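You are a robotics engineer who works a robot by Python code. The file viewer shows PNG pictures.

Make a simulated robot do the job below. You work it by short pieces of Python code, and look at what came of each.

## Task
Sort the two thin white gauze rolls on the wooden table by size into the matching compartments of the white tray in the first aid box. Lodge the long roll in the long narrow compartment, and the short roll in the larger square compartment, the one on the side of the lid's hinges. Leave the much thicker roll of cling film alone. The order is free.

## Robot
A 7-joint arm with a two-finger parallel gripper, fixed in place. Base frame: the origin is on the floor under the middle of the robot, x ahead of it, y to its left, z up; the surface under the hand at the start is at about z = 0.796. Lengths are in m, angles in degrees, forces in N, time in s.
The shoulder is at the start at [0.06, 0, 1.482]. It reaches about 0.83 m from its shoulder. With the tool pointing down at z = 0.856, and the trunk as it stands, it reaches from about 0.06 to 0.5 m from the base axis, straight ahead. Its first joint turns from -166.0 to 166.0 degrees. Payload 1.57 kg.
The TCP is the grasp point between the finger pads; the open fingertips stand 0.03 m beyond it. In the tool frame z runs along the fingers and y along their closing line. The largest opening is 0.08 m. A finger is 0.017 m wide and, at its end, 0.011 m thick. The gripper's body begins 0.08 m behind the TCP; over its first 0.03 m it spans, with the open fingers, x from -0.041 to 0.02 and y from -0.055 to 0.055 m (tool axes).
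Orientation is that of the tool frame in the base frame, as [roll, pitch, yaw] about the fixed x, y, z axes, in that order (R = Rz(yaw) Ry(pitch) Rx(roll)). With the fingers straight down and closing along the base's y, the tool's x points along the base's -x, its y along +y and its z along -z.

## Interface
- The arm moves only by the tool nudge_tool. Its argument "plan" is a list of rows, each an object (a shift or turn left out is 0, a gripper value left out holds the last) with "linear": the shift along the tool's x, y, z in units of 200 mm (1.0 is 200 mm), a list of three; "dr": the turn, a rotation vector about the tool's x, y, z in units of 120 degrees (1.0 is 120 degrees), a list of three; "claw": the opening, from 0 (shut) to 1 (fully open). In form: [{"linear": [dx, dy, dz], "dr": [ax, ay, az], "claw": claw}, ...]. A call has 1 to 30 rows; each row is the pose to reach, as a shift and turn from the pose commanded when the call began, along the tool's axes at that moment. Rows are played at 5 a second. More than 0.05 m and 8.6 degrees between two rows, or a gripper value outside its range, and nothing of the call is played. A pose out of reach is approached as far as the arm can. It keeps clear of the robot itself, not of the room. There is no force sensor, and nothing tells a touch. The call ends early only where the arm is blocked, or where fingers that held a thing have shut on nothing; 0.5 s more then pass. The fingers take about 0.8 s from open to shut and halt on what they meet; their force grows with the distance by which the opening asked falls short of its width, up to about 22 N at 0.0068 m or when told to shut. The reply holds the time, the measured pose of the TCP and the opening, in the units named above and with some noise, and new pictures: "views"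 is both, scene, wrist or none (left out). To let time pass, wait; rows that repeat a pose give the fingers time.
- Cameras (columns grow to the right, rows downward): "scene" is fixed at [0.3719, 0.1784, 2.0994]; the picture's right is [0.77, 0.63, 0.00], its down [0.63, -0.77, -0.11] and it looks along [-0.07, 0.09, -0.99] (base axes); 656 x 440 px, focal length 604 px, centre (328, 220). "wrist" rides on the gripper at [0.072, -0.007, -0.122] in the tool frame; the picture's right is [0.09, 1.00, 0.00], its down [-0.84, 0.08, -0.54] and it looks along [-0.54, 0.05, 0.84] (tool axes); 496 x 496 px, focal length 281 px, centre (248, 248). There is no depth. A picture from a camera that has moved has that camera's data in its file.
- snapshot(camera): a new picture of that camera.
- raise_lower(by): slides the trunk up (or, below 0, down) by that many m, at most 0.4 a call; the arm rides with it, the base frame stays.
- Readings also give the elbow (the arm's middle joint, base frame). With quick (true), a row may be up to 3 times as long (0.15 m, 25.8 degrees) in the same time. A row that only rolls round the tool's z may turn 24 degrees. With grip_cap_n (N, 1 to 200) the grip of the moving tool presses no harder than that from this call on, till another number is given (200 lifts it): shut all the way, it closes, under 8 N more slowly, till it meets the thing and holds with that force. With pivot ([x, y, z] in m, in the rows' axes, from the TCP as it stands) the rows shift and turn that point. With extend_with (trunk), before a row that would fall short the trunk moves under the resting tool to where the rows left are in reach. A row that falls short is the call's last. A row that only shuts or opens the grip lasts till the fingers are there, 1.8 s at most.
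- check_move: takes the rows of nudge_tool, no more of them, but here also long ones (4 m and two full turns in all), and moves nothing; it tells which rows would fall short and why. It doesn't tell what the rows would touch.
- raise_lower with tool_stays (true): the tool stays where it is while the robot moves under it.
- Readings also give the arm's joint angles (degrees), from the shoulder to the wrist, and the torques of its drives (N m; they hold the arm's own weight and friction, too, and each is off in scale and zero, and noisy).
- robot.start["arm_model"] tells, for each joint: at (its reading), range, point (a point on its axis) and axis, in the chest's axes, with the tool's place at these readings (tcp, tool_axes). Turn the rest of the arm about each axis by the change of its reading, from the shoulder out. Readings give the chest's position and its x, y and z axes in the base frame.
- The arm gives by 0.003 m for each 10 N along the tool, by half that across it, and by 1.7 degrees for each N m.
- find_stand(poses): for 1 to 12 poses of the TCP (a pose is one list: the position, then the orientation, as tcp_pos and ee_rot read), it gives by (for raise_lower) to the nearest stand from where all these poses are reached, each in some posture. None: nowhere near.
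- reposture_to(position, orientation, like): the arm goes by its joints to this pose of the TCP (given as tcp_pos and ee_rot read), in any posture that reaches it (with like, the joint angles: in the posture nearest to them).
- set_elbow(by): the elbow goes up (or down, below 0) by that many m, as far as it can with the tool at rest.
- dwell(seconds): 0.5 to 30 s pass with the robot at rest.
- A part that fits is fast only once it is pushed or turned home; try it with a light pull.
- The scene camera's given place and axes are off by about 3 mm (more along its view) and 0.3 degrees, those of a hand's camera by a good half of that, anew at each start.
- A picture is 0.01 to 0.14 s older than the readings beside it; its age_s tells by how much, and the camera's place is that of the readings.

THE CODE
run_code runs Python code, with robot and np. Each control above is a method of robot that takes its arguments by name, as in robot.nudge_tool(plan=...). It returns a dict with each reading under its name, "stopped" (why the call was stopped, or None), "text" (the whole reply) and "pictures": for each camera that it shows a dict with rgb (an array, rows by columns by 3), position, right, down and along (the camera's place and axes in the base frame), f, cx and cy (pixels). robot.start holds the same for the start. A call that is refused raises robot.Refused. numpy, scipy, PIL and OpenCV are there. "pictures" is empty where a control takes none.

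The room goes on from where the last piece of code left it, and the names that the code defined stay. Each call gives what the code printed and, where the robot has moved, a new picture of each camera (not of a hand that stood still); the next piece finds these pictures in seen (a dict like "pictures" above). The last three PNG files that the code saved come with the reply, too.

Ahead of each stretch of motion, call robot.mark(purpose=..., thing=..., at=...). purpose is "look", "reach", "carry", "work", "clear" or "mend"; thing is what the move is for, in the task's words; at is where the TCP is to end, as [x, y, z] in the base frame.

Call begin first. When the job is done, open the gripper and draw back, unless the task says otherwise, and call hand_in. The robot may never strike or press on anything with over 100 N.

Request:
begin()

```text
The code runs in /workdir/runs/start0.
clock: 0.0
tcp_pos: [0.3838, 0.3117, 1.106]
ee_rot: [-179.9, 0.0, 180.0]
grip_width: 0.0799
joint angles: [-58.7, 28.9, 20.5, 87.6, -10.7, -114.6, 36.1]
joint torques: [-0.09, 8.87, -0.71, 5.39, 0.14, -0.01, -0.03]
elbow: [0.1594, 0.139, 1.2335]
trunk travel left (down, up): [-0.857, 0.133]
chest position: [0.0, 0.0009, 1.4825]
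chest axes: [[1.0, 0.0, 0.0], [0.0, 1.0, 0.0], [0.0, 0.0, 1.0]]
at 0 s; pictures: scene, wrist
```

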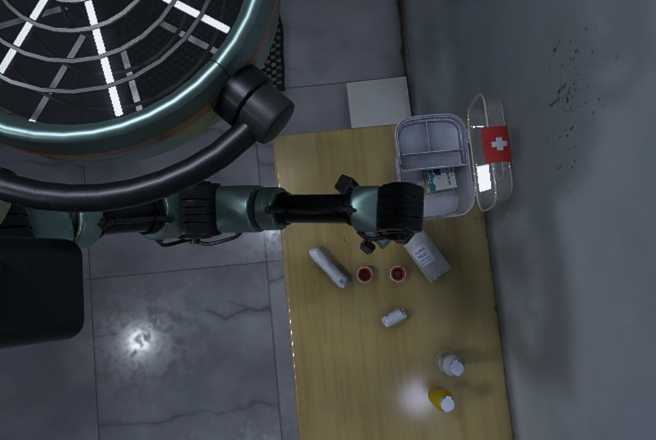

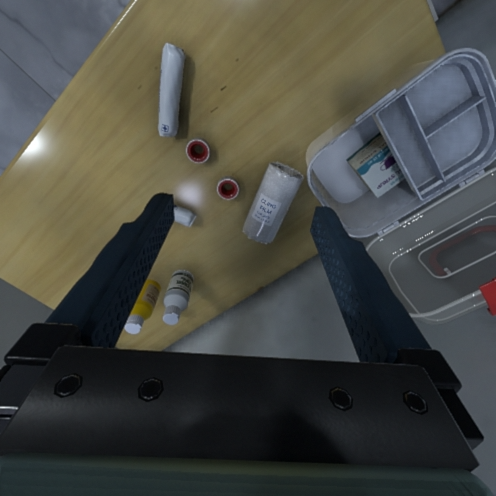

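```python
from PIL import Image
import cv2
s=robot.start
print(s.keys())
print(s['text'])
print(s['arm_model'])
for k,p in s['pictures'].items():
    print(k,{a:b for a,b in p.items() if a!='rgb'})
P0=s['pictures']
def crop(p,box,sc,name):
    im=Image.fromarray(np.asarray(p['rgb']).astype(np.uint8)).crop(box)
    im=im.resize((im.width*sc,im.height*sc),Image.BICUBIC); im.save(name)
crop(P0['scene'],(380,85,530,235),6,'a.png')
crop(P0['scene'],(290,215,470,345),6,'b.png')
crop(P0['wrist'],(290,30,496,260),5,'c.png')
```

```text
dict_keys(['stopped', 'text', 'clock', 'tcp_pos', 'ee_rot', 'grip_width', 'joint angles', 'joint torques', 'elbow', 'trunk travel left (down, up)', 'chest position', 'chest axes', 'pictures', 'arm_model'])
clock: 0.0
tcp_pos: [0.3838, 0.3117, 1.106]
ee_rot: [-179.9, 0.0, 180.0]
grip_width: 0.0799
joint angles: [-58.7, 28.9, 20.5, 87.6, -10.7, -114.6, 36.1]
joint torques: [-0.09, 8.87, -0.71, 5.39, 0.14, -0.01, -0.03]
elbow: [0.1594, 0.139, 1.2335]
trunk travel left (down, up): [-0.857, 0.133]
chest position: [0.0, 0.0009, 1.4825]
chest axes: [[1.0, 0.0, 0.0], [0.0, 1.0, 0.0], [0.0, 0.0, 1.0]]
{'at': [-58.71, 28.92, 20.53, 87.63, -10.74, -114.59, 36.05], 'range': [[-164.0, 164.0], [-66.0, 124.0], [-147.0, 147.0], [2.0, 147.0], [-164.0, 164.0], [-115.0, 115.0], [-172.0, 172.0]], 'point': [[0.06, 0.0, 0.09], [0.06, 0.0, 0.0], [0.0826, 0.0372, -0.0788], [0.1573, 0.1396, -0.2489], [0.2346, 0.2028, -0.236], [0.3846, 0.3119, -0.1511], [0.3846, 0.312, -0.2211]], 'axis': [[0.0, 0.0, -1.0], [0.8545, -0.5194, 0.0], [0.2512, 0.4132, -0.8753], [0.6407, -0.7488, -0.1696], [0.7353, 0.5349, 0.4162], [0.5884, -0.8086, -0.0002], [0.0, 0.0002, -1.0]], 'slides': [False, False, False, False, False, False, False], 'tcp': [0.3845, 0.312, -0.3761], 'tool_axes': [[-1.0,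 0.0002, 0.0], [0.0002, 1.0, 0.0002], [0.0, 0.0002, -1.0]]}
scene {'position': array([0.3719, 0.1784, 2.0994]), 'right': array([0.7728, 0.6347, 0.    ]), 'down': array([ 0.6306, -0.7678, -0.1134]), 'along': array([-0.072 ,  0.0876, -0.9936]), 'f': 604.4, 'cx': 328.0, 'cy': 220.0, 'age_s': 0.04}
wrist {'position': array([0.3133, 0.3066, 1.2284]), 'right': array([-0.0901,  0.996 , -0.0015]), 'down': array([0.8369, 0.0765, 0.5419]), 'along': array([ 0.5398,  0.0476, -0.8405]), 'f': 281.0, 'cx': 248.0, 'cy': 248.0, 'age_s': 0.048}
at 0 s; pictures: a.png, b.png, c.png
```

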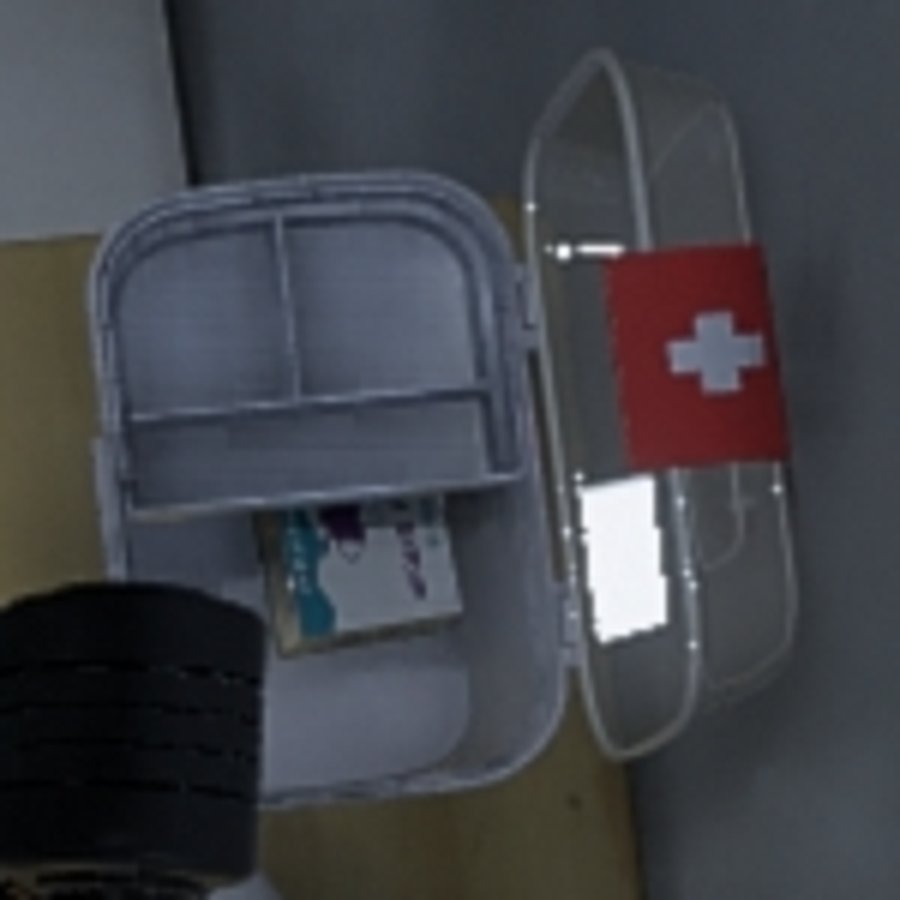

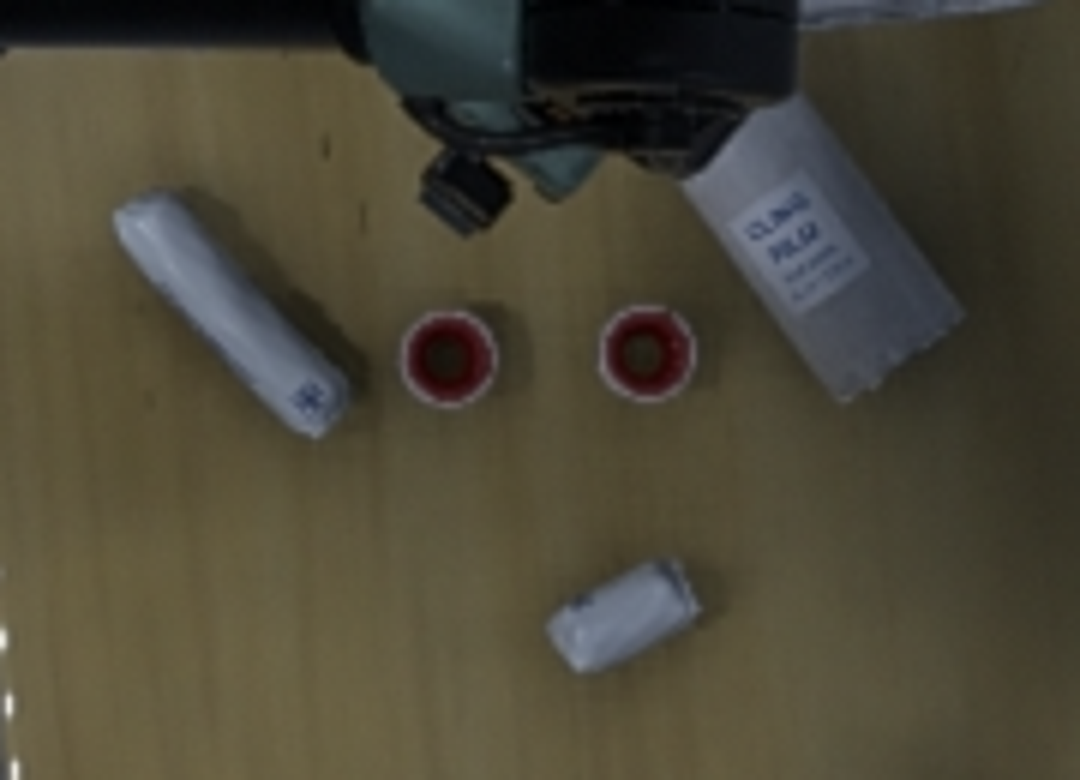

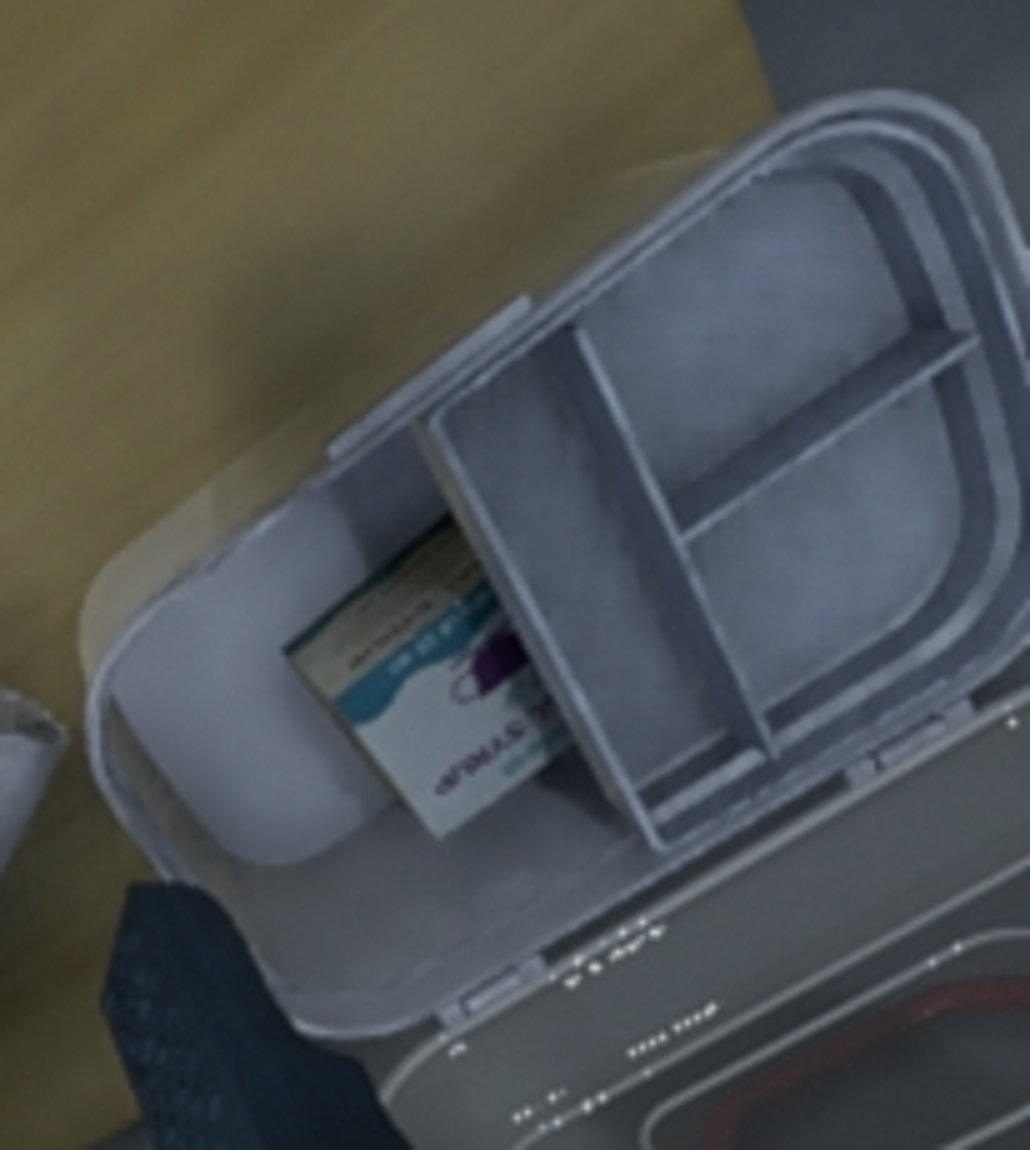

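```python
def ray(p,u,v):
    d=p['along']+p['right']*(u-p['cx'])/p['f']+p['down']*(v-p['cy'])/p['f']
    return np.array(p['position']),d/np.linalg.norm(d)
def onz(p,u,v,z):
    o,d=ray(p,u,v); return o+d*(z-o[2])/d[2]
def tri(*obs):
    A=np.zeros((3,3));b=np.zeros(3);rs=[]
    for p,u,v in obs:
        o,d=ray(p,u,v);M=np.eye(3)-np.outer(d,d);A+=M;b+=M@o;rs.append((o,M))
    x=np.linalg.solve(A,b)
    return x,[float(np.linalg.norm(M@(x-o))) for o,M in rs]
def proj(p,x):
    d=np.array(x)-p['position'];z=d@p['along']
    return np.array([p['cx']+p['f']*(d@p['right'])/z,p['cy']+p['f']*(d@p['down'])/z])
np.set_printoptions(precision=4,suppress=True)
S,W=P0['scene'],P0['wrist']
F={'T':((298,401),(683,541)),'hingecorner':((520,478),(660,848)),'frontcorner':((130,513),(435,417)),'divfar':((279,217),(975,338)),'longdiv front':((130,418),(580,328)),'longdiv hinge':((490,386),(772,755)),'syrup':((461,613),(440,838)),
'floor hinge open':((488,472),(637,787))}
for k,(a,b) in F.items():
    print(k,*tri((S,380+a[0]/6,85+a[1]/6),(W,290+b[0]/5,30+b[1]/5)))
def avg(cam,n=8):
    ps=[robot.snapshot(camera=cam)['pictures'][cam] for i in range(n)]
    p=dict(ps[-1]); p['rgb']=np.mean([np.asarray(q['rgb'],float) for q in ps],0)
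    for k in ('position','right','down','along'): p[k]=np.mean([q[k] for q in ps],0)
    return p
S=avg('scene');W=avg('wrist')
print({a:b for a,b in W.items() if a!='rgb'})
def crop(p,box,sc,name,g=1.5):
    im=Image.fromarray(np.clip(np.asarray(p['rgb'],float)*g,0,255).astype(np.uint8)).crop(box)
    im=im.resize((im.width*sc,im.height*sc),Image.BICUBIC); im.save(name); return im
crop(S,(385,105,485,185),10,'a.png')
crop(S,(295,235,425,340),8,'b.png')
crop(W,(130,30,270,240),5,'c.png')
```

```text
T [0.3603 0.5257 0.8784] [0.005347474094894367, 0.005347474094894477]
hingecorner [0.4346 0.5499 0.8846] [0.0051976478460392566, 0.005197647846039452]
frontcorner [0.3398 0.4578 0.88  ] [0.005215532510536726, 0.005215532510536937]
divfar [0.3141 0.5776 0.8674] [0.004359051087154021, 0.004359051087154095]
longdiv front [0.3194 0.4873 0.8699] [0.005344598606268298, 0.005344598606268073]
longdiv hinge [0.408  0.5702 0.8805] [0.005763998890899555, 0.005763998890899585]
syrup [0.4488 0.5077 0.8552] [0.005145616603924626, 0.005145616603924728]
floor hinge open [0.4259 0.5514 0.8627] [0.005234799643176807, 0.0052347996431768235]
{'position': array([0.3133, 0.3066, 1.2284]), 'right': array([-0.0901,  0.996 , -0.0015]), 'down': array([0.8369, 0.0765, 0.5419]), 'along': array([ 0.5398,  0.0476, -0.8405]), 'f': 281.0, 'cx': 248.0, 'cy': 248.0, 'age_s': 0.048}
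at 0 s; pictures: a.png, b.png, c.png
```

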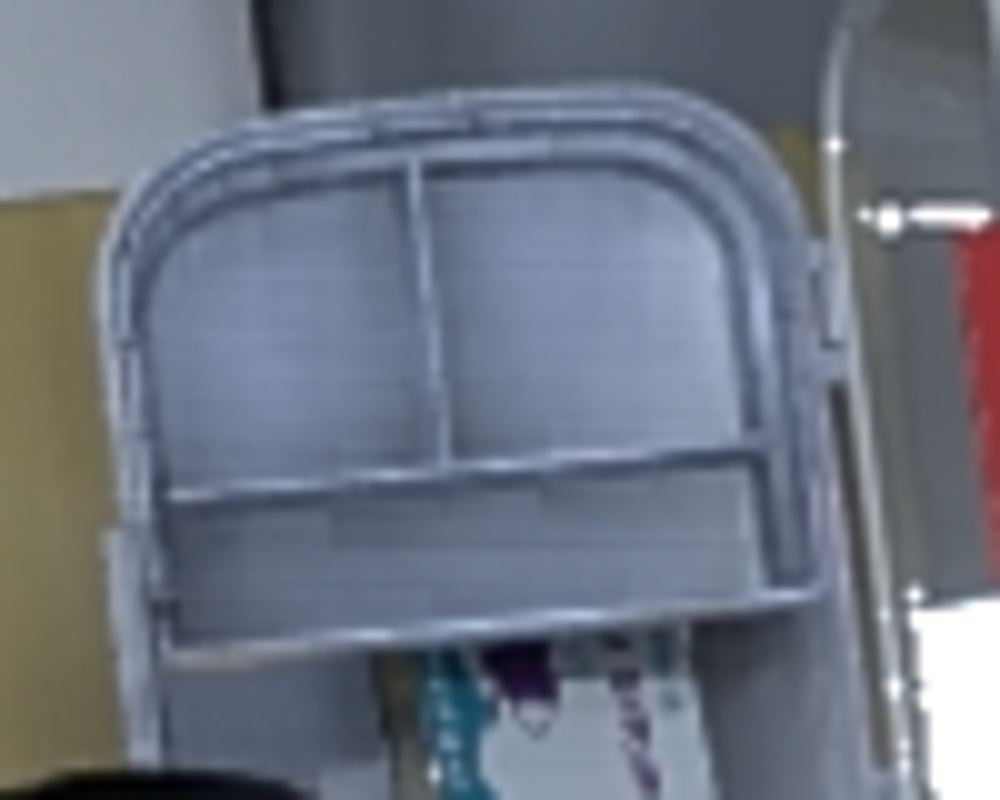

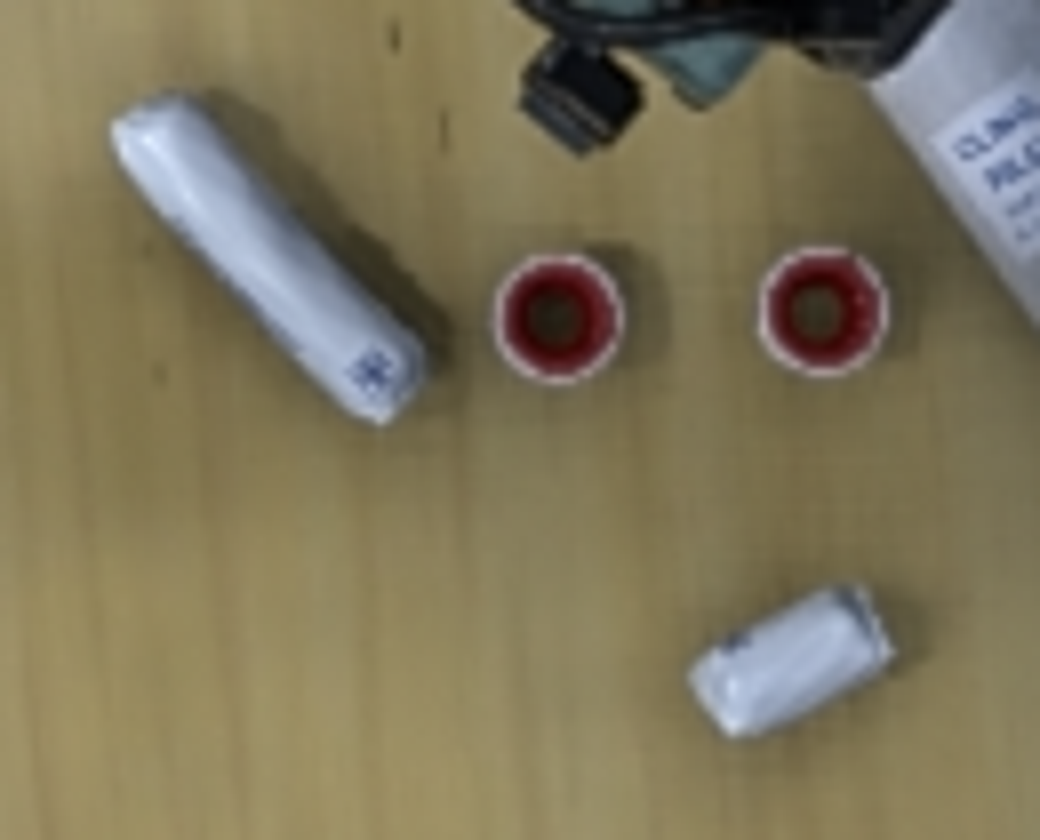

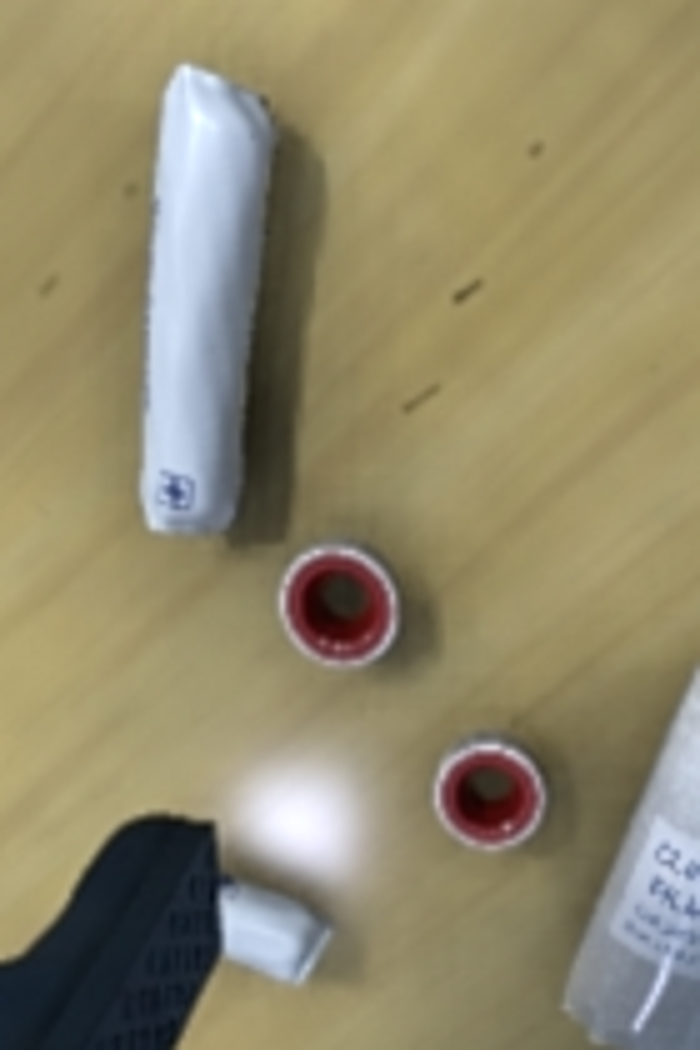

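```python
G={'A':((394,35),(467,291)),'B':((443,130),(421,398)),'C':((160,372),(49,286)),'t1':((559,318),(339,605)),'t2':((823,312),(490,795)),'logo':((373,371),(175,491))}
for k,(a,b) in G.items():
    sa=(295+a[0]/8,235+a[1]/8);wb=(130+b[0]/5,30+b[1]/5)
    z=0.796 if k in 'ABC' else 0.818
    print(k,*tri((S,*sa),(W,*wb)),onz(S,*sa,z),onz(W,*wb,z),onz(W,*wb,z)-onz(S,*sa,z))
from scipy.optimize import least_squares
from scipy.spatial.transform import Rotation as Rot
pairs=[((380+a[0]/6,85+a[1]/6),(290+b[0]/5,30+b[1]/5),k) for k,(a,b) in F.items()]+[((295+a[0]/8,235+a[1]/8),(130+b[0]/5,30+b[1]/5),k) for k,(a,b) in G.items()]
def adj(p,x):
    q=dict(p);R=Rot.from_rotvec(x[3:6]).as_matrix()
    q['position']=p['position']+x[:3]
    for k in('right','down','along'):q[k]=R@p[k]
    return q
def res(x):
    s=adj(S,x[:6]);w=adj(W,x[6:12]);r=[]
    for i,(a,b,k) in enumerate(pairs):
        X=x[12+3*i:15+3*i]
        r+=list((proj(s,X)-a)/0.4)+list((proj(w,X)-b)/0.5)
        if k in('A','B','C'): r.append((X[2]-0.796)/0.002)
    r+=list(x[:3]/0.003)+list(x[3:6]/0.0052)+list(x[6:9]/0.0017)+list(x[9:12]/0.003)
    return r
x0=np.concatenate([np.zeros(12)]+[tri((S,*a),(W,*b))[0] for a,b,k in pairs])
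sol=least_squares(res,x0);x=sol.x;print(sol.cost,x[:12])
for i,(a,b,k) in enumerate(pairs):print(k,x[12+3*i:15+3*i])
xs=x[:6].copy();S2=adj(S,xs);W2=adj(W,x[6:12])
for n,pts in {'long':[(145,108),(405,400),(215,260),(283,205)],'short':[(710,705),(875,620),(770,620),(812,705)]}.items():
    print(n,[onz(S2,295+u/8,235+v/8,0.808) for u,v in pts])
print([onz(W2,130+u/5,30+v/5,0.808) for u,v in [(222,80),(188,533),(149,300),(258,300)]])
```

```text
A [0.3349 0.2789 0.8588] [0.0017957561140974686, 0.0017957561140975698] [0.3314 0.283  0.796 ] [0.3403 0.2753 0.796 ] [ 0.0089 -0.0077  0.    ]
B [0.3594 0.2684 0.8513] [0.001292785286124651, 0.0012927852861246499] [0.3578 0.2715 0.796 ] [0.3674 0.2637 0.796 ] [ 0.0095 -0.0078  0.    ]
C [0.3437 0.174  0.8296] [0.0028668181320175095, 0.0028668181320175515] [0.3402 0.173  0.796 ] [0.3492 0.1638 0.796 ] [ 0.0091 -0.0091  0.    ]
t1 [0.4119 0.2489 0.8494] [0.0002112065240076431, 0.00021120652400765828] [0.4131 0.2509 0.818 ] [0.42  0.244 0.818] [ 0.0069 -0.0069 -0.    ]
t2 [0.4634 0.2923 0.8438] [0.0017526096001663175, 0.0017526096001661783] [0.466  0.2963 0.818 ] [0.4727 0.2897 0.818 ] [ 0.0067 -0.0067 -0.    ]
logo [0.3848 0.2088 0.8564] [0.001492332488746132, 0.0014923324887461012] [0.384  0.2089 0.818 ] [0.3936 0.1996 0.818 ] [ 0.0097 -0.0093 -0.    ]
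3.2368939338186316 [ 0.0014 -0.0013  0.0005 -0.0046 -0.0052  0.0006 -0.0004  0.0004 -0.0007
  0.0007  0.0006 -0.0003]
T [0.3633 0.519  0.885 ]
hingecorner [0.4379 0.5468 0.8838]
frontcorner [0.3429 0.4521 0.8871]
divfar [0.3177 0.5666 0.8812]
longdiv front [0.3231 0.4777 0.8861]
longdiv hinge [0.4111 0.5653 0.8827]
syrup [0.4533 0.5067 0.849 ]
floor hinge open [0.4291 0.5479 0.8625]
A [0.3395 0.276  0.7959]
B [0.3663 0.2644 0.7961]
C [0.3483 0.1653 0.7967]
t1 [0.4211 0.2439 0.8107]
t2 [0.4746 0.29   0.8104]
logo [0.3919 0.2017 0.8225]
long [array([0.3007, 0.2174, 0.808 ]), array([0.4035, 0.2014, 0.808 ]), array([0.3409, 0.198 , 0.808 ]), array([0.3456, 0.2208, 0.808 ])]
short [array([0.5163, 0.1906, 0.808 ]), array([0.5361, 0.2356, 0.808 ]), array([0.5146, 0.2179, 0.808 ]), array([0.5371, 0.2077, 0.808 ])]
[array([0.2995, 0.2158, 0.808 ]), array([0.4055, 0.2008, 0.808 ]), array([0.3483, 0.1944, 0.808 ]), array([0.3457, 0.2227, 0.808 ])]
at 0 s; pictures: none, as the robot has not moved
```

```python
T0=np.array([0.3633,0.519,0.885]);eu=np.array([1,1,0])/2**.5;ev=np.array([-1,1,0])/2**.5
def uv(X): return np.array([(X-T0)@eu,(X-T0)@ev,X[2]])
for n,(a,b),z in [('hinge',(530,310),0.895),('hinge2',(572,620),0.895),('lidtop',(643,245),1.0),('lidtop',(643,245),1.04),('lidtop',(690,580),1.04),('front rim',(105,400),0.895),('floor hinge',(478,400),0.862),('floor far',(380,215),0.862)]:
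    print(n,uv(onz(S2,380+a/6,85+b/6,z)))
for i,(a,b,k) in enumerate(pairs[:8]):print(k,uv(x[12+3*i:15+3*i]))
poses=[[0.352,0.209,0.835,180,0,171.5],[0.378,0.51,0.917,180,0,-135],[0.378,0.51,0.99,180,0,-135],[0.526,0.213,0.833,180,0,-114],[0.362,0.564,0.90,180,0,-135],[0.362,0.564,0.99,180,0,-135]]
print(robot.find_stand(poses=poses))
for p in poses: print(robot.find_stand(poses=[p])['text'])
crop(W,(0,150,496,400),2,'a.png',2.0)
```

```text
hinge [0.0799 0.0218 0.895 ]
hinge2 [ 0.081  -0.0852  0.895 ]
lidtop [0.0899 0.0152 1.    ]
lidtop [0.0781 0.0056 1.04  ]
lidtop [ 0.0793 -0.0964  1.04  ]
front rim [-0.067   0.0048  0.895 ]
floor hinge [ 0.0667 -0.0008  0.862 ]
floor far [0.0405 0.0679 0.862 ]
T [0.    0.    0.885]
hingecorner [ 0.0724 -0.0331  0.8838]
frontcorner [-0.0617 -0.0329  0.8871]
divfar [0.0014 0.0659 0.8812]
longdiv front [-0.0576 -0.0008  0.8861]
longdiv hinge [ 0.0665 -0.0011  0.8827]
syrup [ 0.0549 -0.0724  0.849 ]
floor hinge open [ 0.067  -0.0261  0.8625]
{'stopped': None, 'text': 'by: None', 'by': None, 'pictures': {}}
by: -0.1
by: None
by: None
by: -0.4
by: None
by: None
at 0 s; pictures: scene, wrist, a.png
```

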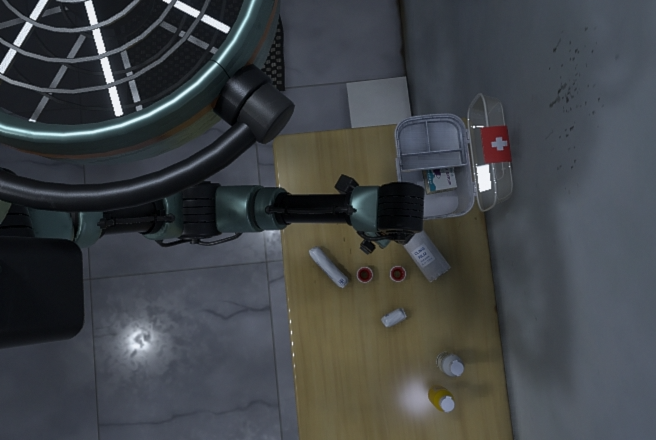

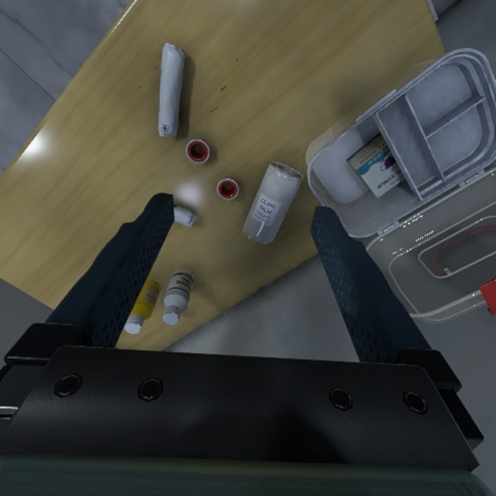

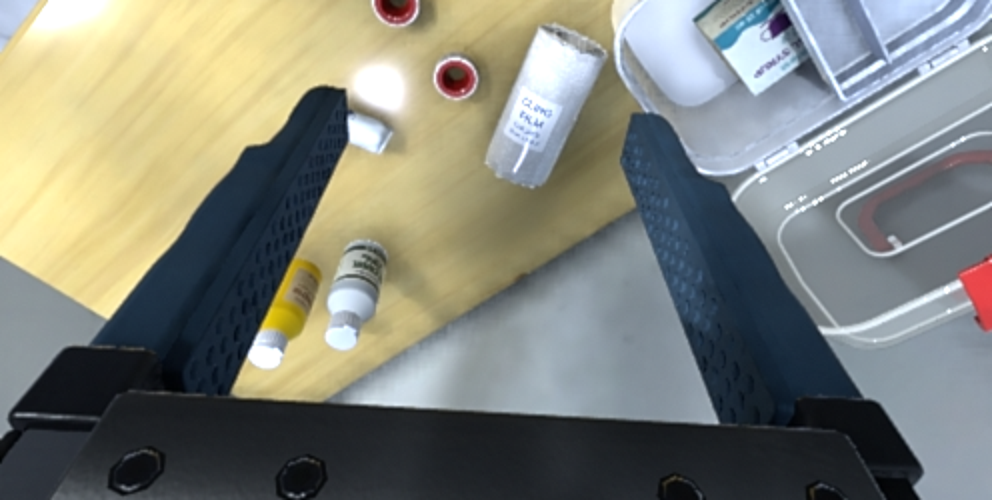

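```python
AM=robot.start['arm_model']
def Rtool(head,tilt,side=0):
    # head: direction (deg) of tool -x; tilt: fingers lean toward head
    R0=np.diag([-1.,1,-1])
    return Rot.from_euler('z',head,degrees=True).as_matrix()@Rot.from_euler('x',side,degrees=True).as_matrix()@Rot.from_euler('y',-tilt,degrees=True).as_matrix()@R0
def eul(R): return list(Rot.from_matrix(R).as_euler('xyz',degrees=True))
def fk(q,ch):
    R=np.eye(3);t=np.zeros(3);pts=[]
    for i in range(7):
        a=np.array(AM['axis'][i]);a/=np.linalg.norm(a);p=np.array(AM['point'][i])
        pts.append(R@p+t+[0,0,ch])
        Ri=Rot.from_rotvec(a*np.radians(q[i]-AM['at'][i])).as_matrix()
        t=t+R@(p-Ri@p);R=R@Ri
    return R@np.array(AM['tcp'])+t+[0,0,ch],R@np.array(AM['tool_axes']).T,np.array(pts)
lo,hi=np.array(AM['range']).T
def ik(p,R,ch,q0):
    def r(q):
        a,B,_=fk(q,ch)
        return np.concatenate([(a-p)*1000,Rot.from_matrix(B@R.T).as_rotvec()*200,(q-q0)*0.01])
    s=least_squares(r,np.clip(q0,lo+.1,hi-.1),bounds=(lo,hi));return s.x,np.linalg.norm(s.fun[:6])
print(Rtool(0,20))
for tilt in (10,15,20,25,30,35):
    PP=[([0.352,0.209,0.835],-8.5),([0.37,0.50,0.917],45),([0.36,0.49,0.97],45),([0.526,0.213,0.833],66),([0.355,0.557,0.90],45),([0.345,0.547,0.97],45)]
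    ps=[p+eul(Rtool(h,tilt)) for p,h in PP]
    print(tilt,robot.find_stand(poses=ps)['by'],[robot.find_stand(poses=[p])['by'] for p in ps])
for tilt in (20,25,30):
  for ch in (1.3,1.2,1.1):
    q=np.array(AM['at']);print(tilt,ch)
    for p,h in PP:
        q,e=ik(np.array(p),Rtool(h,tilt),ch,q);print('  ',q.round(0),round(e,1),fk(q,ch)[2][3])
```

```text
[[-0.9397  0.      0.342 ]
 [ 0.      1.      0.    ]
 [-0.342   0.     -0.9397]]
10 None [-0.1, -0.3, -0.3, -0.4, None, None]
15 None [-0.1, -0.3, -0.3, -0.4, None, -0.3]
20 -0.3 [-0.1, -0.3, -0.3, -0.3, -0.3, -0.3]
25 -0.3 [-0.1, -0.3, -0.3, -0.3, -0.4, -0.3]
30 -0.3 [-0.1, -0.3, -0.2, -0.3, -0.4, -0.3]
35 -0.3 [-0.1, -0.3, -0.2, -0.3, -0.4, -0.3]
20 1.3
   [-62.  -4.  16. 109. -15. -93.  53.] 0.0 [0.0714 0.004  0.9987]
   [-63.  40.   4.  64.  -7. -84.  13.] 0.0 [0.1613 0.1897 1.0886]
   [-63.  39.   4.  75.  -8. -94.  13.] 0.0 [0.1586 0.1897 1.0874]
   [-28.  26.  15.  71.   9. -84. -52.] 0.0 [0.2026 0.0678 1.0432]
   [-67.  53.   6.  37. -11. -71.  19.] 0.0 [0.1655 0.2349 1.1432]
   [-68.  49.   7.  57. -11. -87.  17.] 0.0 [0.1556 0.2284 1.1279]
20 1.2
   [ -62.    3.   17.  122.  -18. -111.   45.] 0.0 [0.088  0.0342 0.9018]
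   [-63.  46.   6.  73.  -9. -99.  11.] 0.0 [0.168  0.2098 1.0123]
   [ -64.   48.    5.   79.   -9. -108.   10.] 0.0 [0.1699 0.2179 1.023 ]
   [ -30.   30.   17.   85.    7. -101.  -49.] 0.0 [0.2143 0.0795 0.9534]
   [-68.  55.   7.  53. -12. -88.  16.] 0.0 [0.163  0.2412 1.0512]
   [ -69.   57.    7.   63.  -12. -100.   15.] 0.0 [0.1614 0.248  1.0616]
20 1.1
   [-102.   32.   66.  129.  -49. -115.   12.] 0.0 [0.0504 0.1716 0.8523]
   [ -86.   66.   46.   74.  -45. -100.  -11.] 0.0 [0.1016 0.2798 0.9956]
   [ -86.   70.   43.   77.  -48. -107.  -12.] 0.0 [0.0996 0.2876 1.0185]
   [ -54.   51.   55.   92.  -24. -112.  -70.] 0.0 [0.2215 0.1835 0.9235]
   [-83.  69.  41.  56. -42. -93.   1.] 0.0 [0.1172 0.2836 1.015 ]
   [ -83.   75.   39.   60.  -45. -101.   -1.] 0.0 [0.1128 0.2915 1.0441]
25 1.3
   [-63.  -6.  14. 109. -20. -90.  56.] 0.0 [ 0.0654 -0.0054  0.9986]
   [-63.  35.   3.  69.  -8. -81.  14.] 0.0 [0.1526 0.1758 1.0732]
   [-63.  35.   3.  80.  -8. -91.  13.] 0.0 [0.1508 0.1767 1.0731]
   [-28.  23.  17.  73.  14. -81. -55.] 0.0 [0.1929 0.0611 1.0363]
   [-68.  47.   7.  47. -13. -70.  19.] 0.0 [0.1534 0.2202 1.1164]
   [-69.  45.   7.  64. -12. -84.  17.] 0.0 [0.1461 0.2165 1.1087]
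25 1.2
   [ -64.    0.   15.  123.  -22. -108.   47.] 0.0 [0.0803 0.0229 0.9001]
   [-64.  42.   5.  79.  -9. -96.  12.] 0.0 [0.1602 0.1982 0.9961]
   [ -64.   45.    5.   85.  -10. -105.   11.] 0.0 [0.163  0.2077 1.0072]
   [-30.  27.  19.  88.  12. -98. -51.] 0.0 [0.2047 0.0734 0.9459]
   [-69.  50.   7.  61. -13. -86.  16.] 0.0 [0.1538 0.2302 1.0293]
   [-69.  53.   7.  69. -13. -98.  15.] 0.0 [0.1535 0.239  1.0417]
25 1.1
   [-103.   24.   62.  131.  -45. -115.   19.] 0.0 [0.0548 0.1391 0.8326]
   [ -86.   60.   41.   81.  -39. -100.   -9.] 0.0 [0.0991 0.2693 0.9702]
   [ -86.   65.   39.   83.  -42. -106.  -11.] 0.0 [0.0986 0.2793 0.9933]
   [ -53.   46.   53.   95.  -15. -113.  -67.] 0.0 [0.2186 0.1686 0.9068]
   [-83.  64.  36.  64. -37. -92.   1.] 0.0 [0.1096 0.2757 0.9885]
   [ -84.   69.   34.   68.  -40. -101.   -1.] 0.0 [0.1072 0.2862 1.0179]
30 1.3
   [-65.  -8.  12. 110. -24. -87.  60.] 0.0 [ 0.0605 -0.0141  0.9988]
   [-63.  32.   3.  74.  -9. -77.  15.] 0.0 [0.1443 0.1619 1.06  ]
   [-63.  32.   2.  84.  -9. -87.  14.] 0.0 [0.143  0.1633 1.0605]
   [-28.  21.  19.  75.  18. -78. -57.] 0.0 [0.1838 0.0548 1.0306]
   [-69.  42.   7.  54. -14. -67.  20.] 0.0 [0.1431 0.2066 1.0967]
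   [-70.  41.   7.  69. -14. -81.  18.] 0.0 [0.1372 0.2044 1.0923]
30 1.2
   [ -65.   -3.   14.  124.  -26. -104.   50.] 0.0 [0.0733 0.0118 0.899 ]
   [-64.  38.   4.  84. -10. -92.  12.] 0.0 [0.1526 0.1861 0.9816]
   [ -65.   41.    4.   90.  -11. -101.   11.] 0.0 [0.1559 0.1967 0.9926]
   [-31.  25.  21.  90.  16. -95. -52.] 0.0 [0.1953 0.0672 0.9391]
   [-70.  45.   7.  67. -14. -83.  17.] 0.0 [0.1453 0.2188 1.0109]
   [-70.  49.   7.  75. -15. -95.  15.] 0.0 [0.1459 0.2292 1.024 ]
30 1.1
   [-101.   16.   54.  132.  -42. -115.   27.] 0.0 [0.065  0.1042 0.8171]
   [-84.  54.  35.  86. -33. -99.  -6.] 0.0 [0.1025 0.2547 0.9443]
   [ -84.   59.   33.   89.  -36. -106.   -8.] 0.0 [0.1034 0.2672 0.9673]
   [ -50.   42.   49.   98.   -5. -112.  -64.] 0.0 [0.2153 0.1498 0.8894]
   [-83.  58.  31.  71. -32. -91.   3.] 0.0 [0.1079 0.2643 0.963 ]
   [ -83.   64.   29.   74.  -35. -100.    1.] 0.0 [0.1072 0.2776 0.9922]
at 0 s; pictures: scene, wrist
```

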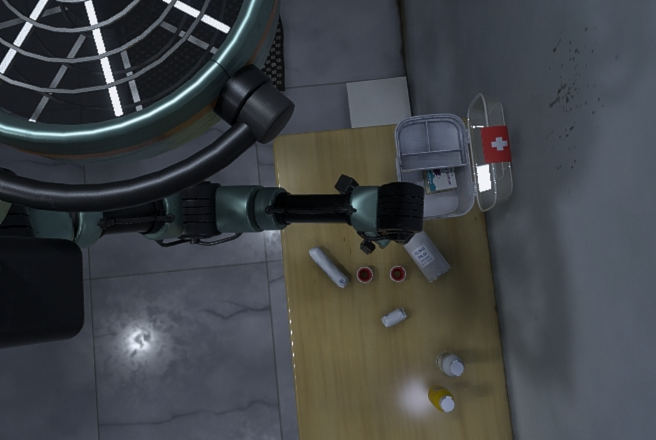

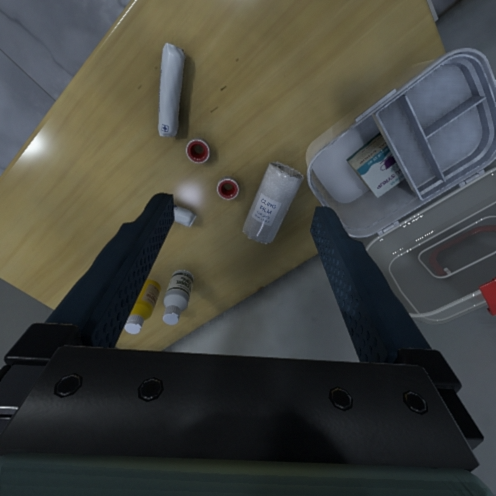

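```python
last=robot.start
def pose():
    return np.array(last['tcp_pos']),Rot.from_euler('xyz',last['ee_rot'],degrees=True).as_matrix()
def tcp_for(tip,R): return np.array(tip)-0.03*R[:,2]
claw_now=1.0
def plan(wps,R1,claw=None,step=0.035,astep=6.5,rfrac=(0,1),blend=0.03,nmin=3):
    p0,R0=pose();pts=[p0]+[np.array(w,float) for w in wps]
    path=[pts[0]]
    for i in range(1,len(pts)-1):
        a,b,c=pts[i-1:i+2];r=min(blend,np.linalg.norm(b-a)/2,np.linalg.norm(c-b)/2)
        s=b+(a-b)/np.linalg.norm(a-b)*r;e=b+(c-b)/np.linalg.norm(c-b)*r
        path+=[(1-t)**2*s+2*t*(1-t)*b+t*t*e for t in np.linspace(0,1,10)]
    path=np.array(path+[pts[-1]]);L=np.concatenate([[0],np.cumsum(np.linalg.norm(np.diff(path,axis=0),axis=1))])
    rv=Rot.from_matrix(R0.T@R1).as_rotvec(degrees=True)
    tt=np.linspace(0,1,201);vel=np.minimum(1,np.minimum(tt/0.2+0.15,(1-tt)/0.3+0.1));ss=np.concatenate([[0],np.cumsum((vel[1:]+vel[:-1])/2)]);ss/=ss[-1]
    for n in range(nmin,31):
        s=np.interp(np.arange(n+1)/n,tt,ss);f=np.clip((s-rfrac[0])/(rfrac[1]-rfrac[0]),0,1)
        if np.diff(s).max()*L[-1]<=step and np.diff(f).max()*np.linalg.norm(rv)<=astep:break
    rows=[]
    for si,fi in zip(s[1:],f[1:]):
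        p=np.array([np.interp(si*L[-1],L,path[:,k]) for k in range(3)])
        row={'linear':[float(v) for v in R0.T@(p-p0)/0.2],'dr':[float(v) for v in rv*fi/120]}
        if claw is not None: row['claw']=float(claw_now+(claw-claw_now)*fi)
        rows.append(row)
    return rows
def run(rows,**k):
    global last,claw_now
    last=robot.nudge_tool(plan=rows,**k)
    for r in rows: claw_now=r.get('claw',claw_now)
    print(len(rows),last['stopped'],last['text'])
Rl=Rtool(-8.5,15);cl=np.array([0.352,0.209,0.806])
pre=tcp_for(cl,Rl)-0.06*Rl[:,2];print(pre)
q=np.array(AM['at'])
for p,R in [(pre,Rl),([0.37,0.50,0.917],Rtool(45,15)),([0.365,0.495,0.97],Rtool(45,15)),([0.352,0.554,0.897],Rtool(45,22))]:
    q,e=ik(np.array(p),R,1.28,q);print(q.round(),e)
rows=plan([pre+[0,0,0.2]],Rl,claw=0.62)
c=robot.check_move(plan=rows);print(c['text'])
```

```text
[0.329  0.2124 0.8929]
[ -63.    1.   17.  121.  -13. -112.   49.] 0.0020158792346955385
[-62.  45.   5.  59.  -7. -90.  12.] 0.005883751239663889
[-63.  46.   5.  67.  -7. -99.  12.] 0.0005313923481432413
[-66.  49.   3.  48. -10. -75.  19.] 0.0023089628568259664
every row is in reach
at 0 s; pictures: scene, wrist
```

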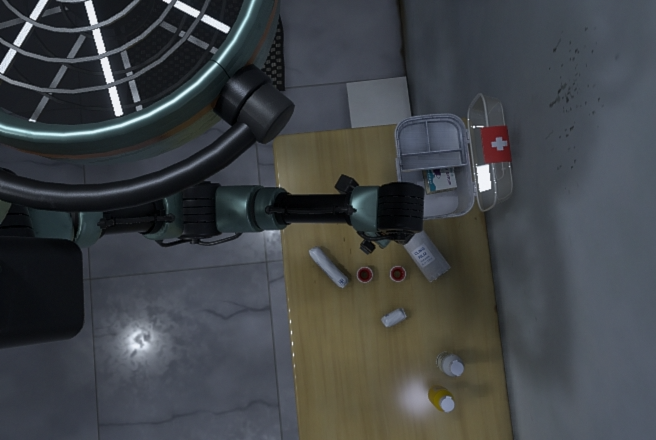

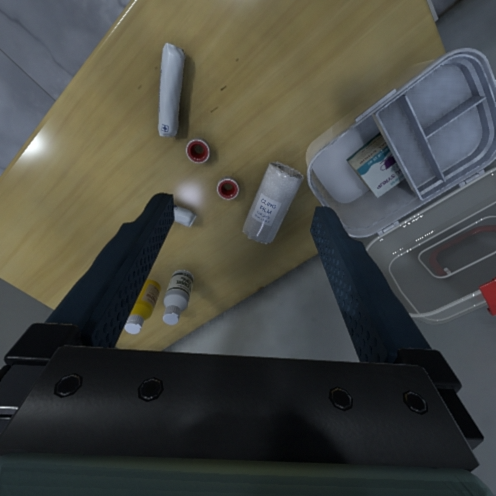

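```python
Rl=Rtool(-8.5,17)
pre=tcp_for(cl,Rl)-0.06*Rl[:,2]
robot.mark(purpose='reach',thing='long gauze roll',at=[float(v) for v in tcp_for(cl,Rl)])
run(plan([pre+[0,0,0.19]],Rl,claw=0.62),views='wrist')
W1=last['pictures']['wrist']
last=robot.raise_lower(by=-0.19);print(last['text'])
crop(W1,(0,0,496,496),2,'a.png')
```

```text
5 None clock: 1.5
tcp_pos: [0.3272, 0.2126, 1.0815]
ee_rot: [179.8, 17.0, 171.3]
grip_width: 0.0495
joint angles: [-65.5, -1.5, 17.5, 119.8, -14.2, -108.1, 51.0]
joint torques: [-0.06, 4.12, 0.1, 5.98, -0.1, 0.16, -0.01]
elbow: [0.0777, 0.0144, 1.1786]
joints allow a turn about the tool's z of: [120.0, -220.0]
trunk travel left (down, up): [-0.857, 0.133]
chest position: [0.0001, 0.001, 1.4825]
chest axes: [[1.0, 0.0, -0.0001], [0.0, 1.0, -0.0001], [0.0001, 0.0001, 1.0]]
clock: 4.4
tcp_pos: [0.3272, 0.2144, 0.8922]
ee_rot: [179.8, 17.0, 171.3]
grip_width: 0.0495
joint angles: [-65.7, -1.4, 17.6, 119.9, -14.3, -108.3, 51.0]
joint torques: [0.1, 4.31, 0.08, 5.17, 0.05, 0.18, 0.01]
elbow: [0.079, 0.0154, 0.9932]
trunk travel left (down, up): [-0.667, 0.323]
chest position: [0.0001, 0.0001, 1.2911]
chest axes: [[1.0, 0.0, 0.0001], [0.0, 1.0, 0.0], [-0.0001, 0.0, 1.0]]
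at 4 s; pictures: scene, wrist, a.png
```

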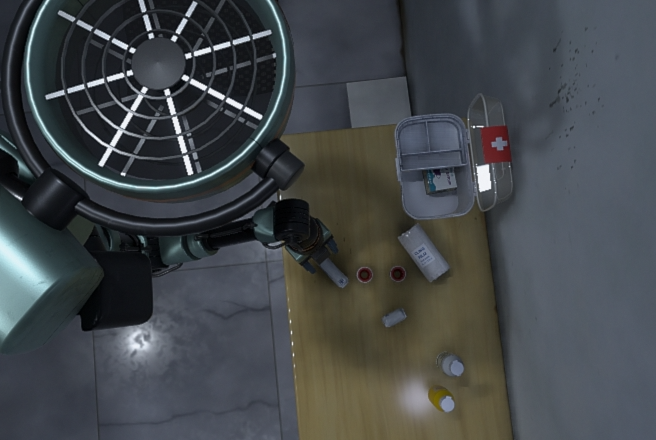

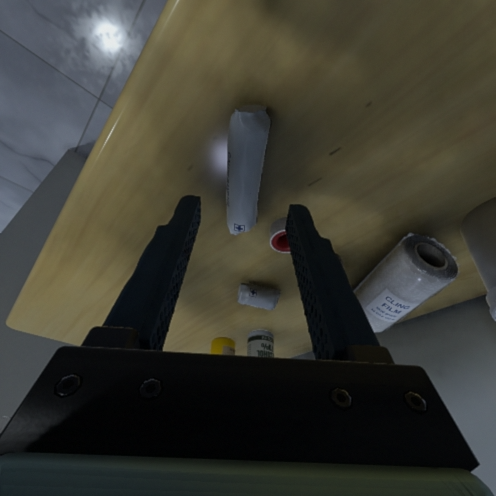

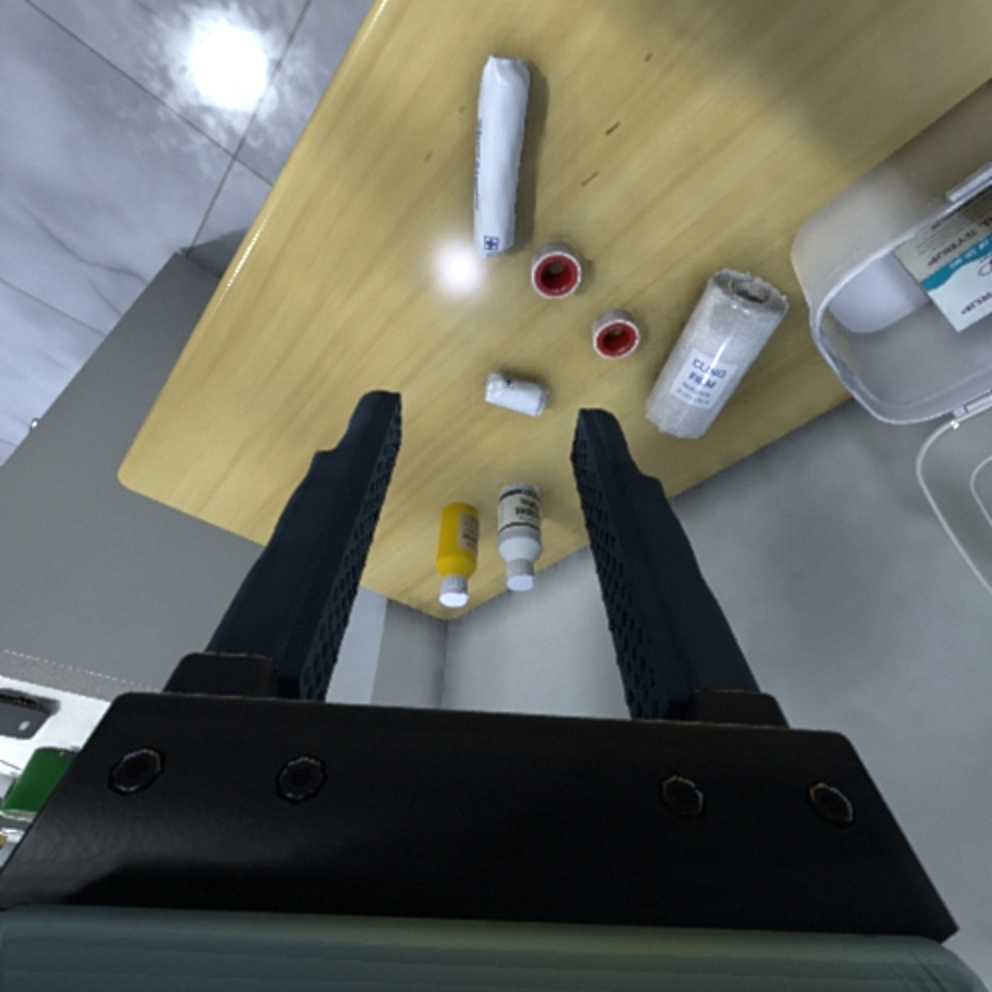

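```python
W3=seen['wrist']
crop(W3,(170,85,380,325),4,'a.png',2.0)
for k,a,b,c in [('A',(223.4,88.2),(306,64.5),(335,151)),('B',(214.2,109.6),(295,89.7),(315,182.5)),('logo',(165,128.2),(245.5,121.7),(239.5,227.5))]:
    print(k,tri((W,*a),(W1,*b),(W3,*c)))
for u,v in [(251,107),(239,234),(227.5,170),(262.5,170),(228.5,130),(269,130),(227,210),(257,210)]:print(onz(W3,u,v,0.808))
p,R=pose()
for sx in(-.0085,.0085):
  for sy in (-.02475,.02475):print(proj(W3,p+R@[sx,sy,0.03]))
```

```text
A (array([0.3395, 0.276 , 0.7989]), [0.0008056482471355384, 0.0005243373419529575, 0.0006469845196090799])
B (array([0.3662, 0.2646, 0.8001]), [0.0008697167276690864, 0.0007447821854818712, 0.0004577521736136057])
logo (array([0.3919, 0.2018, 0.8235]), [0.0009252984325017087, 0.0007149171035162096, 0.0006242069563483042])
[0.3008 0.2168 0.808 ]
[0.4165 0.1992 0.808 ]
[0.3459 0.1966 0.808 ]
[0.3471 0.2229 0.808 ]
[0.315 0.201 0.808]
[0.3163 0.228  0.808 ]
[0.386  0.1914 0.808 ]
[0.387  0.2173 0.808 ]
[204.6077 218.1757]
[285.2992 224.9012]
[204.8898 191.7032]
[290.0949 199.2041]
at 4 s; pictures: a.png
```

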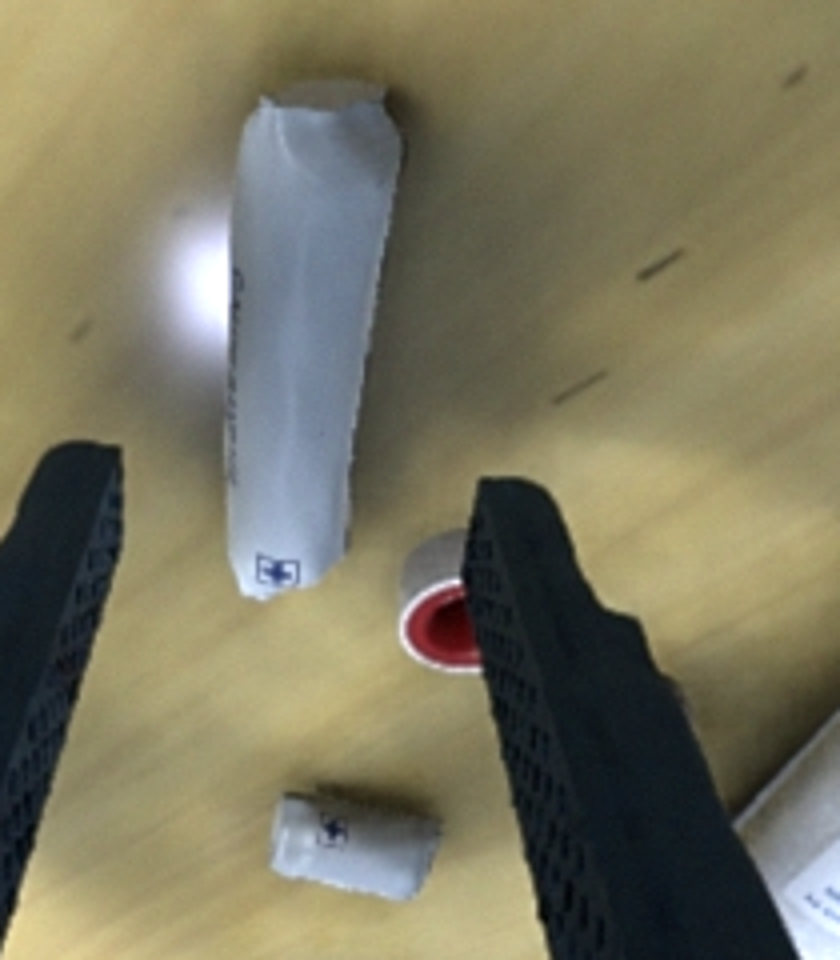

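```python
cl=np.array([0.352,0.210,0.8045])
g=tcp_for(cl,Rl)
robot.mark(purpose='reach',thing='long gauze roll',at=[float(v) for v in g])
rows=plan([g],Rl,step=0.022)
rows.append(dict(rows[-1],claw=0.0))
run(rows,grip_cap_n=12)
```

```text
5 None clock: 7.7
tcp_pos: [0.344, 0.2107, 0.8334]
ee_rot: [179.8, 17.0, 171.3]
grip_width: 0.0066
joint angles: [-63.8, -3.2, 17.9, 109.9, -12.8, -96.5, 52.1]
joint torques: [-0.05, 4.43, 0.43, 6.63, 0.01, 0.08, -0.06]
elbow: [0.0724, 0.004, 0.9907]
joints allow a turn about the tool's z of: [120.0, -220.0]
trunk travel left (down, up): [-0.667, 0.323]
chest position: [0.0002, 0.0001, 1.2911]
chest axes: [[1.0, 0.0, 0.0], [0.0, 1.0, 0.0], [0.0, 0.0, 1.0]]
at 8 s; pictures: scene, wrist
```

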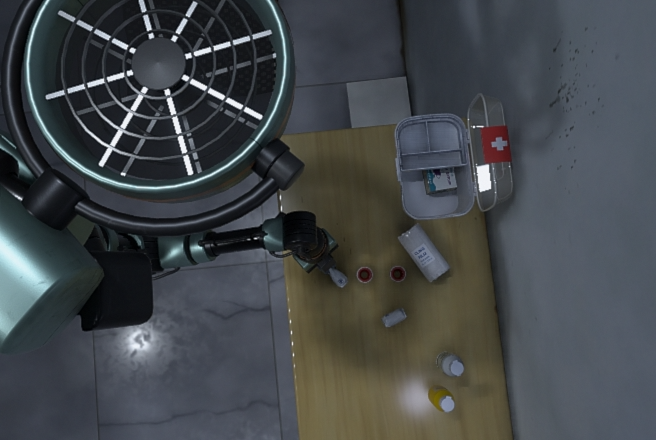

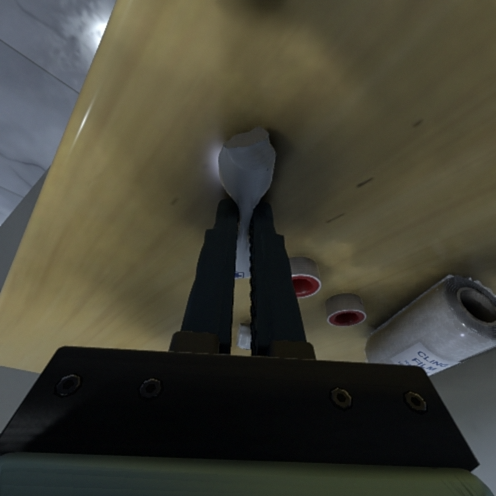

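```python
W4=seen['wrist']
crop(W4,(170,100,330,300),5,'a.png',2.2)
crop(seen['scene'],(290,215,420,335),7,'b.png',2)
```

```text
at 8 s; pictures: a.png, b.png
```

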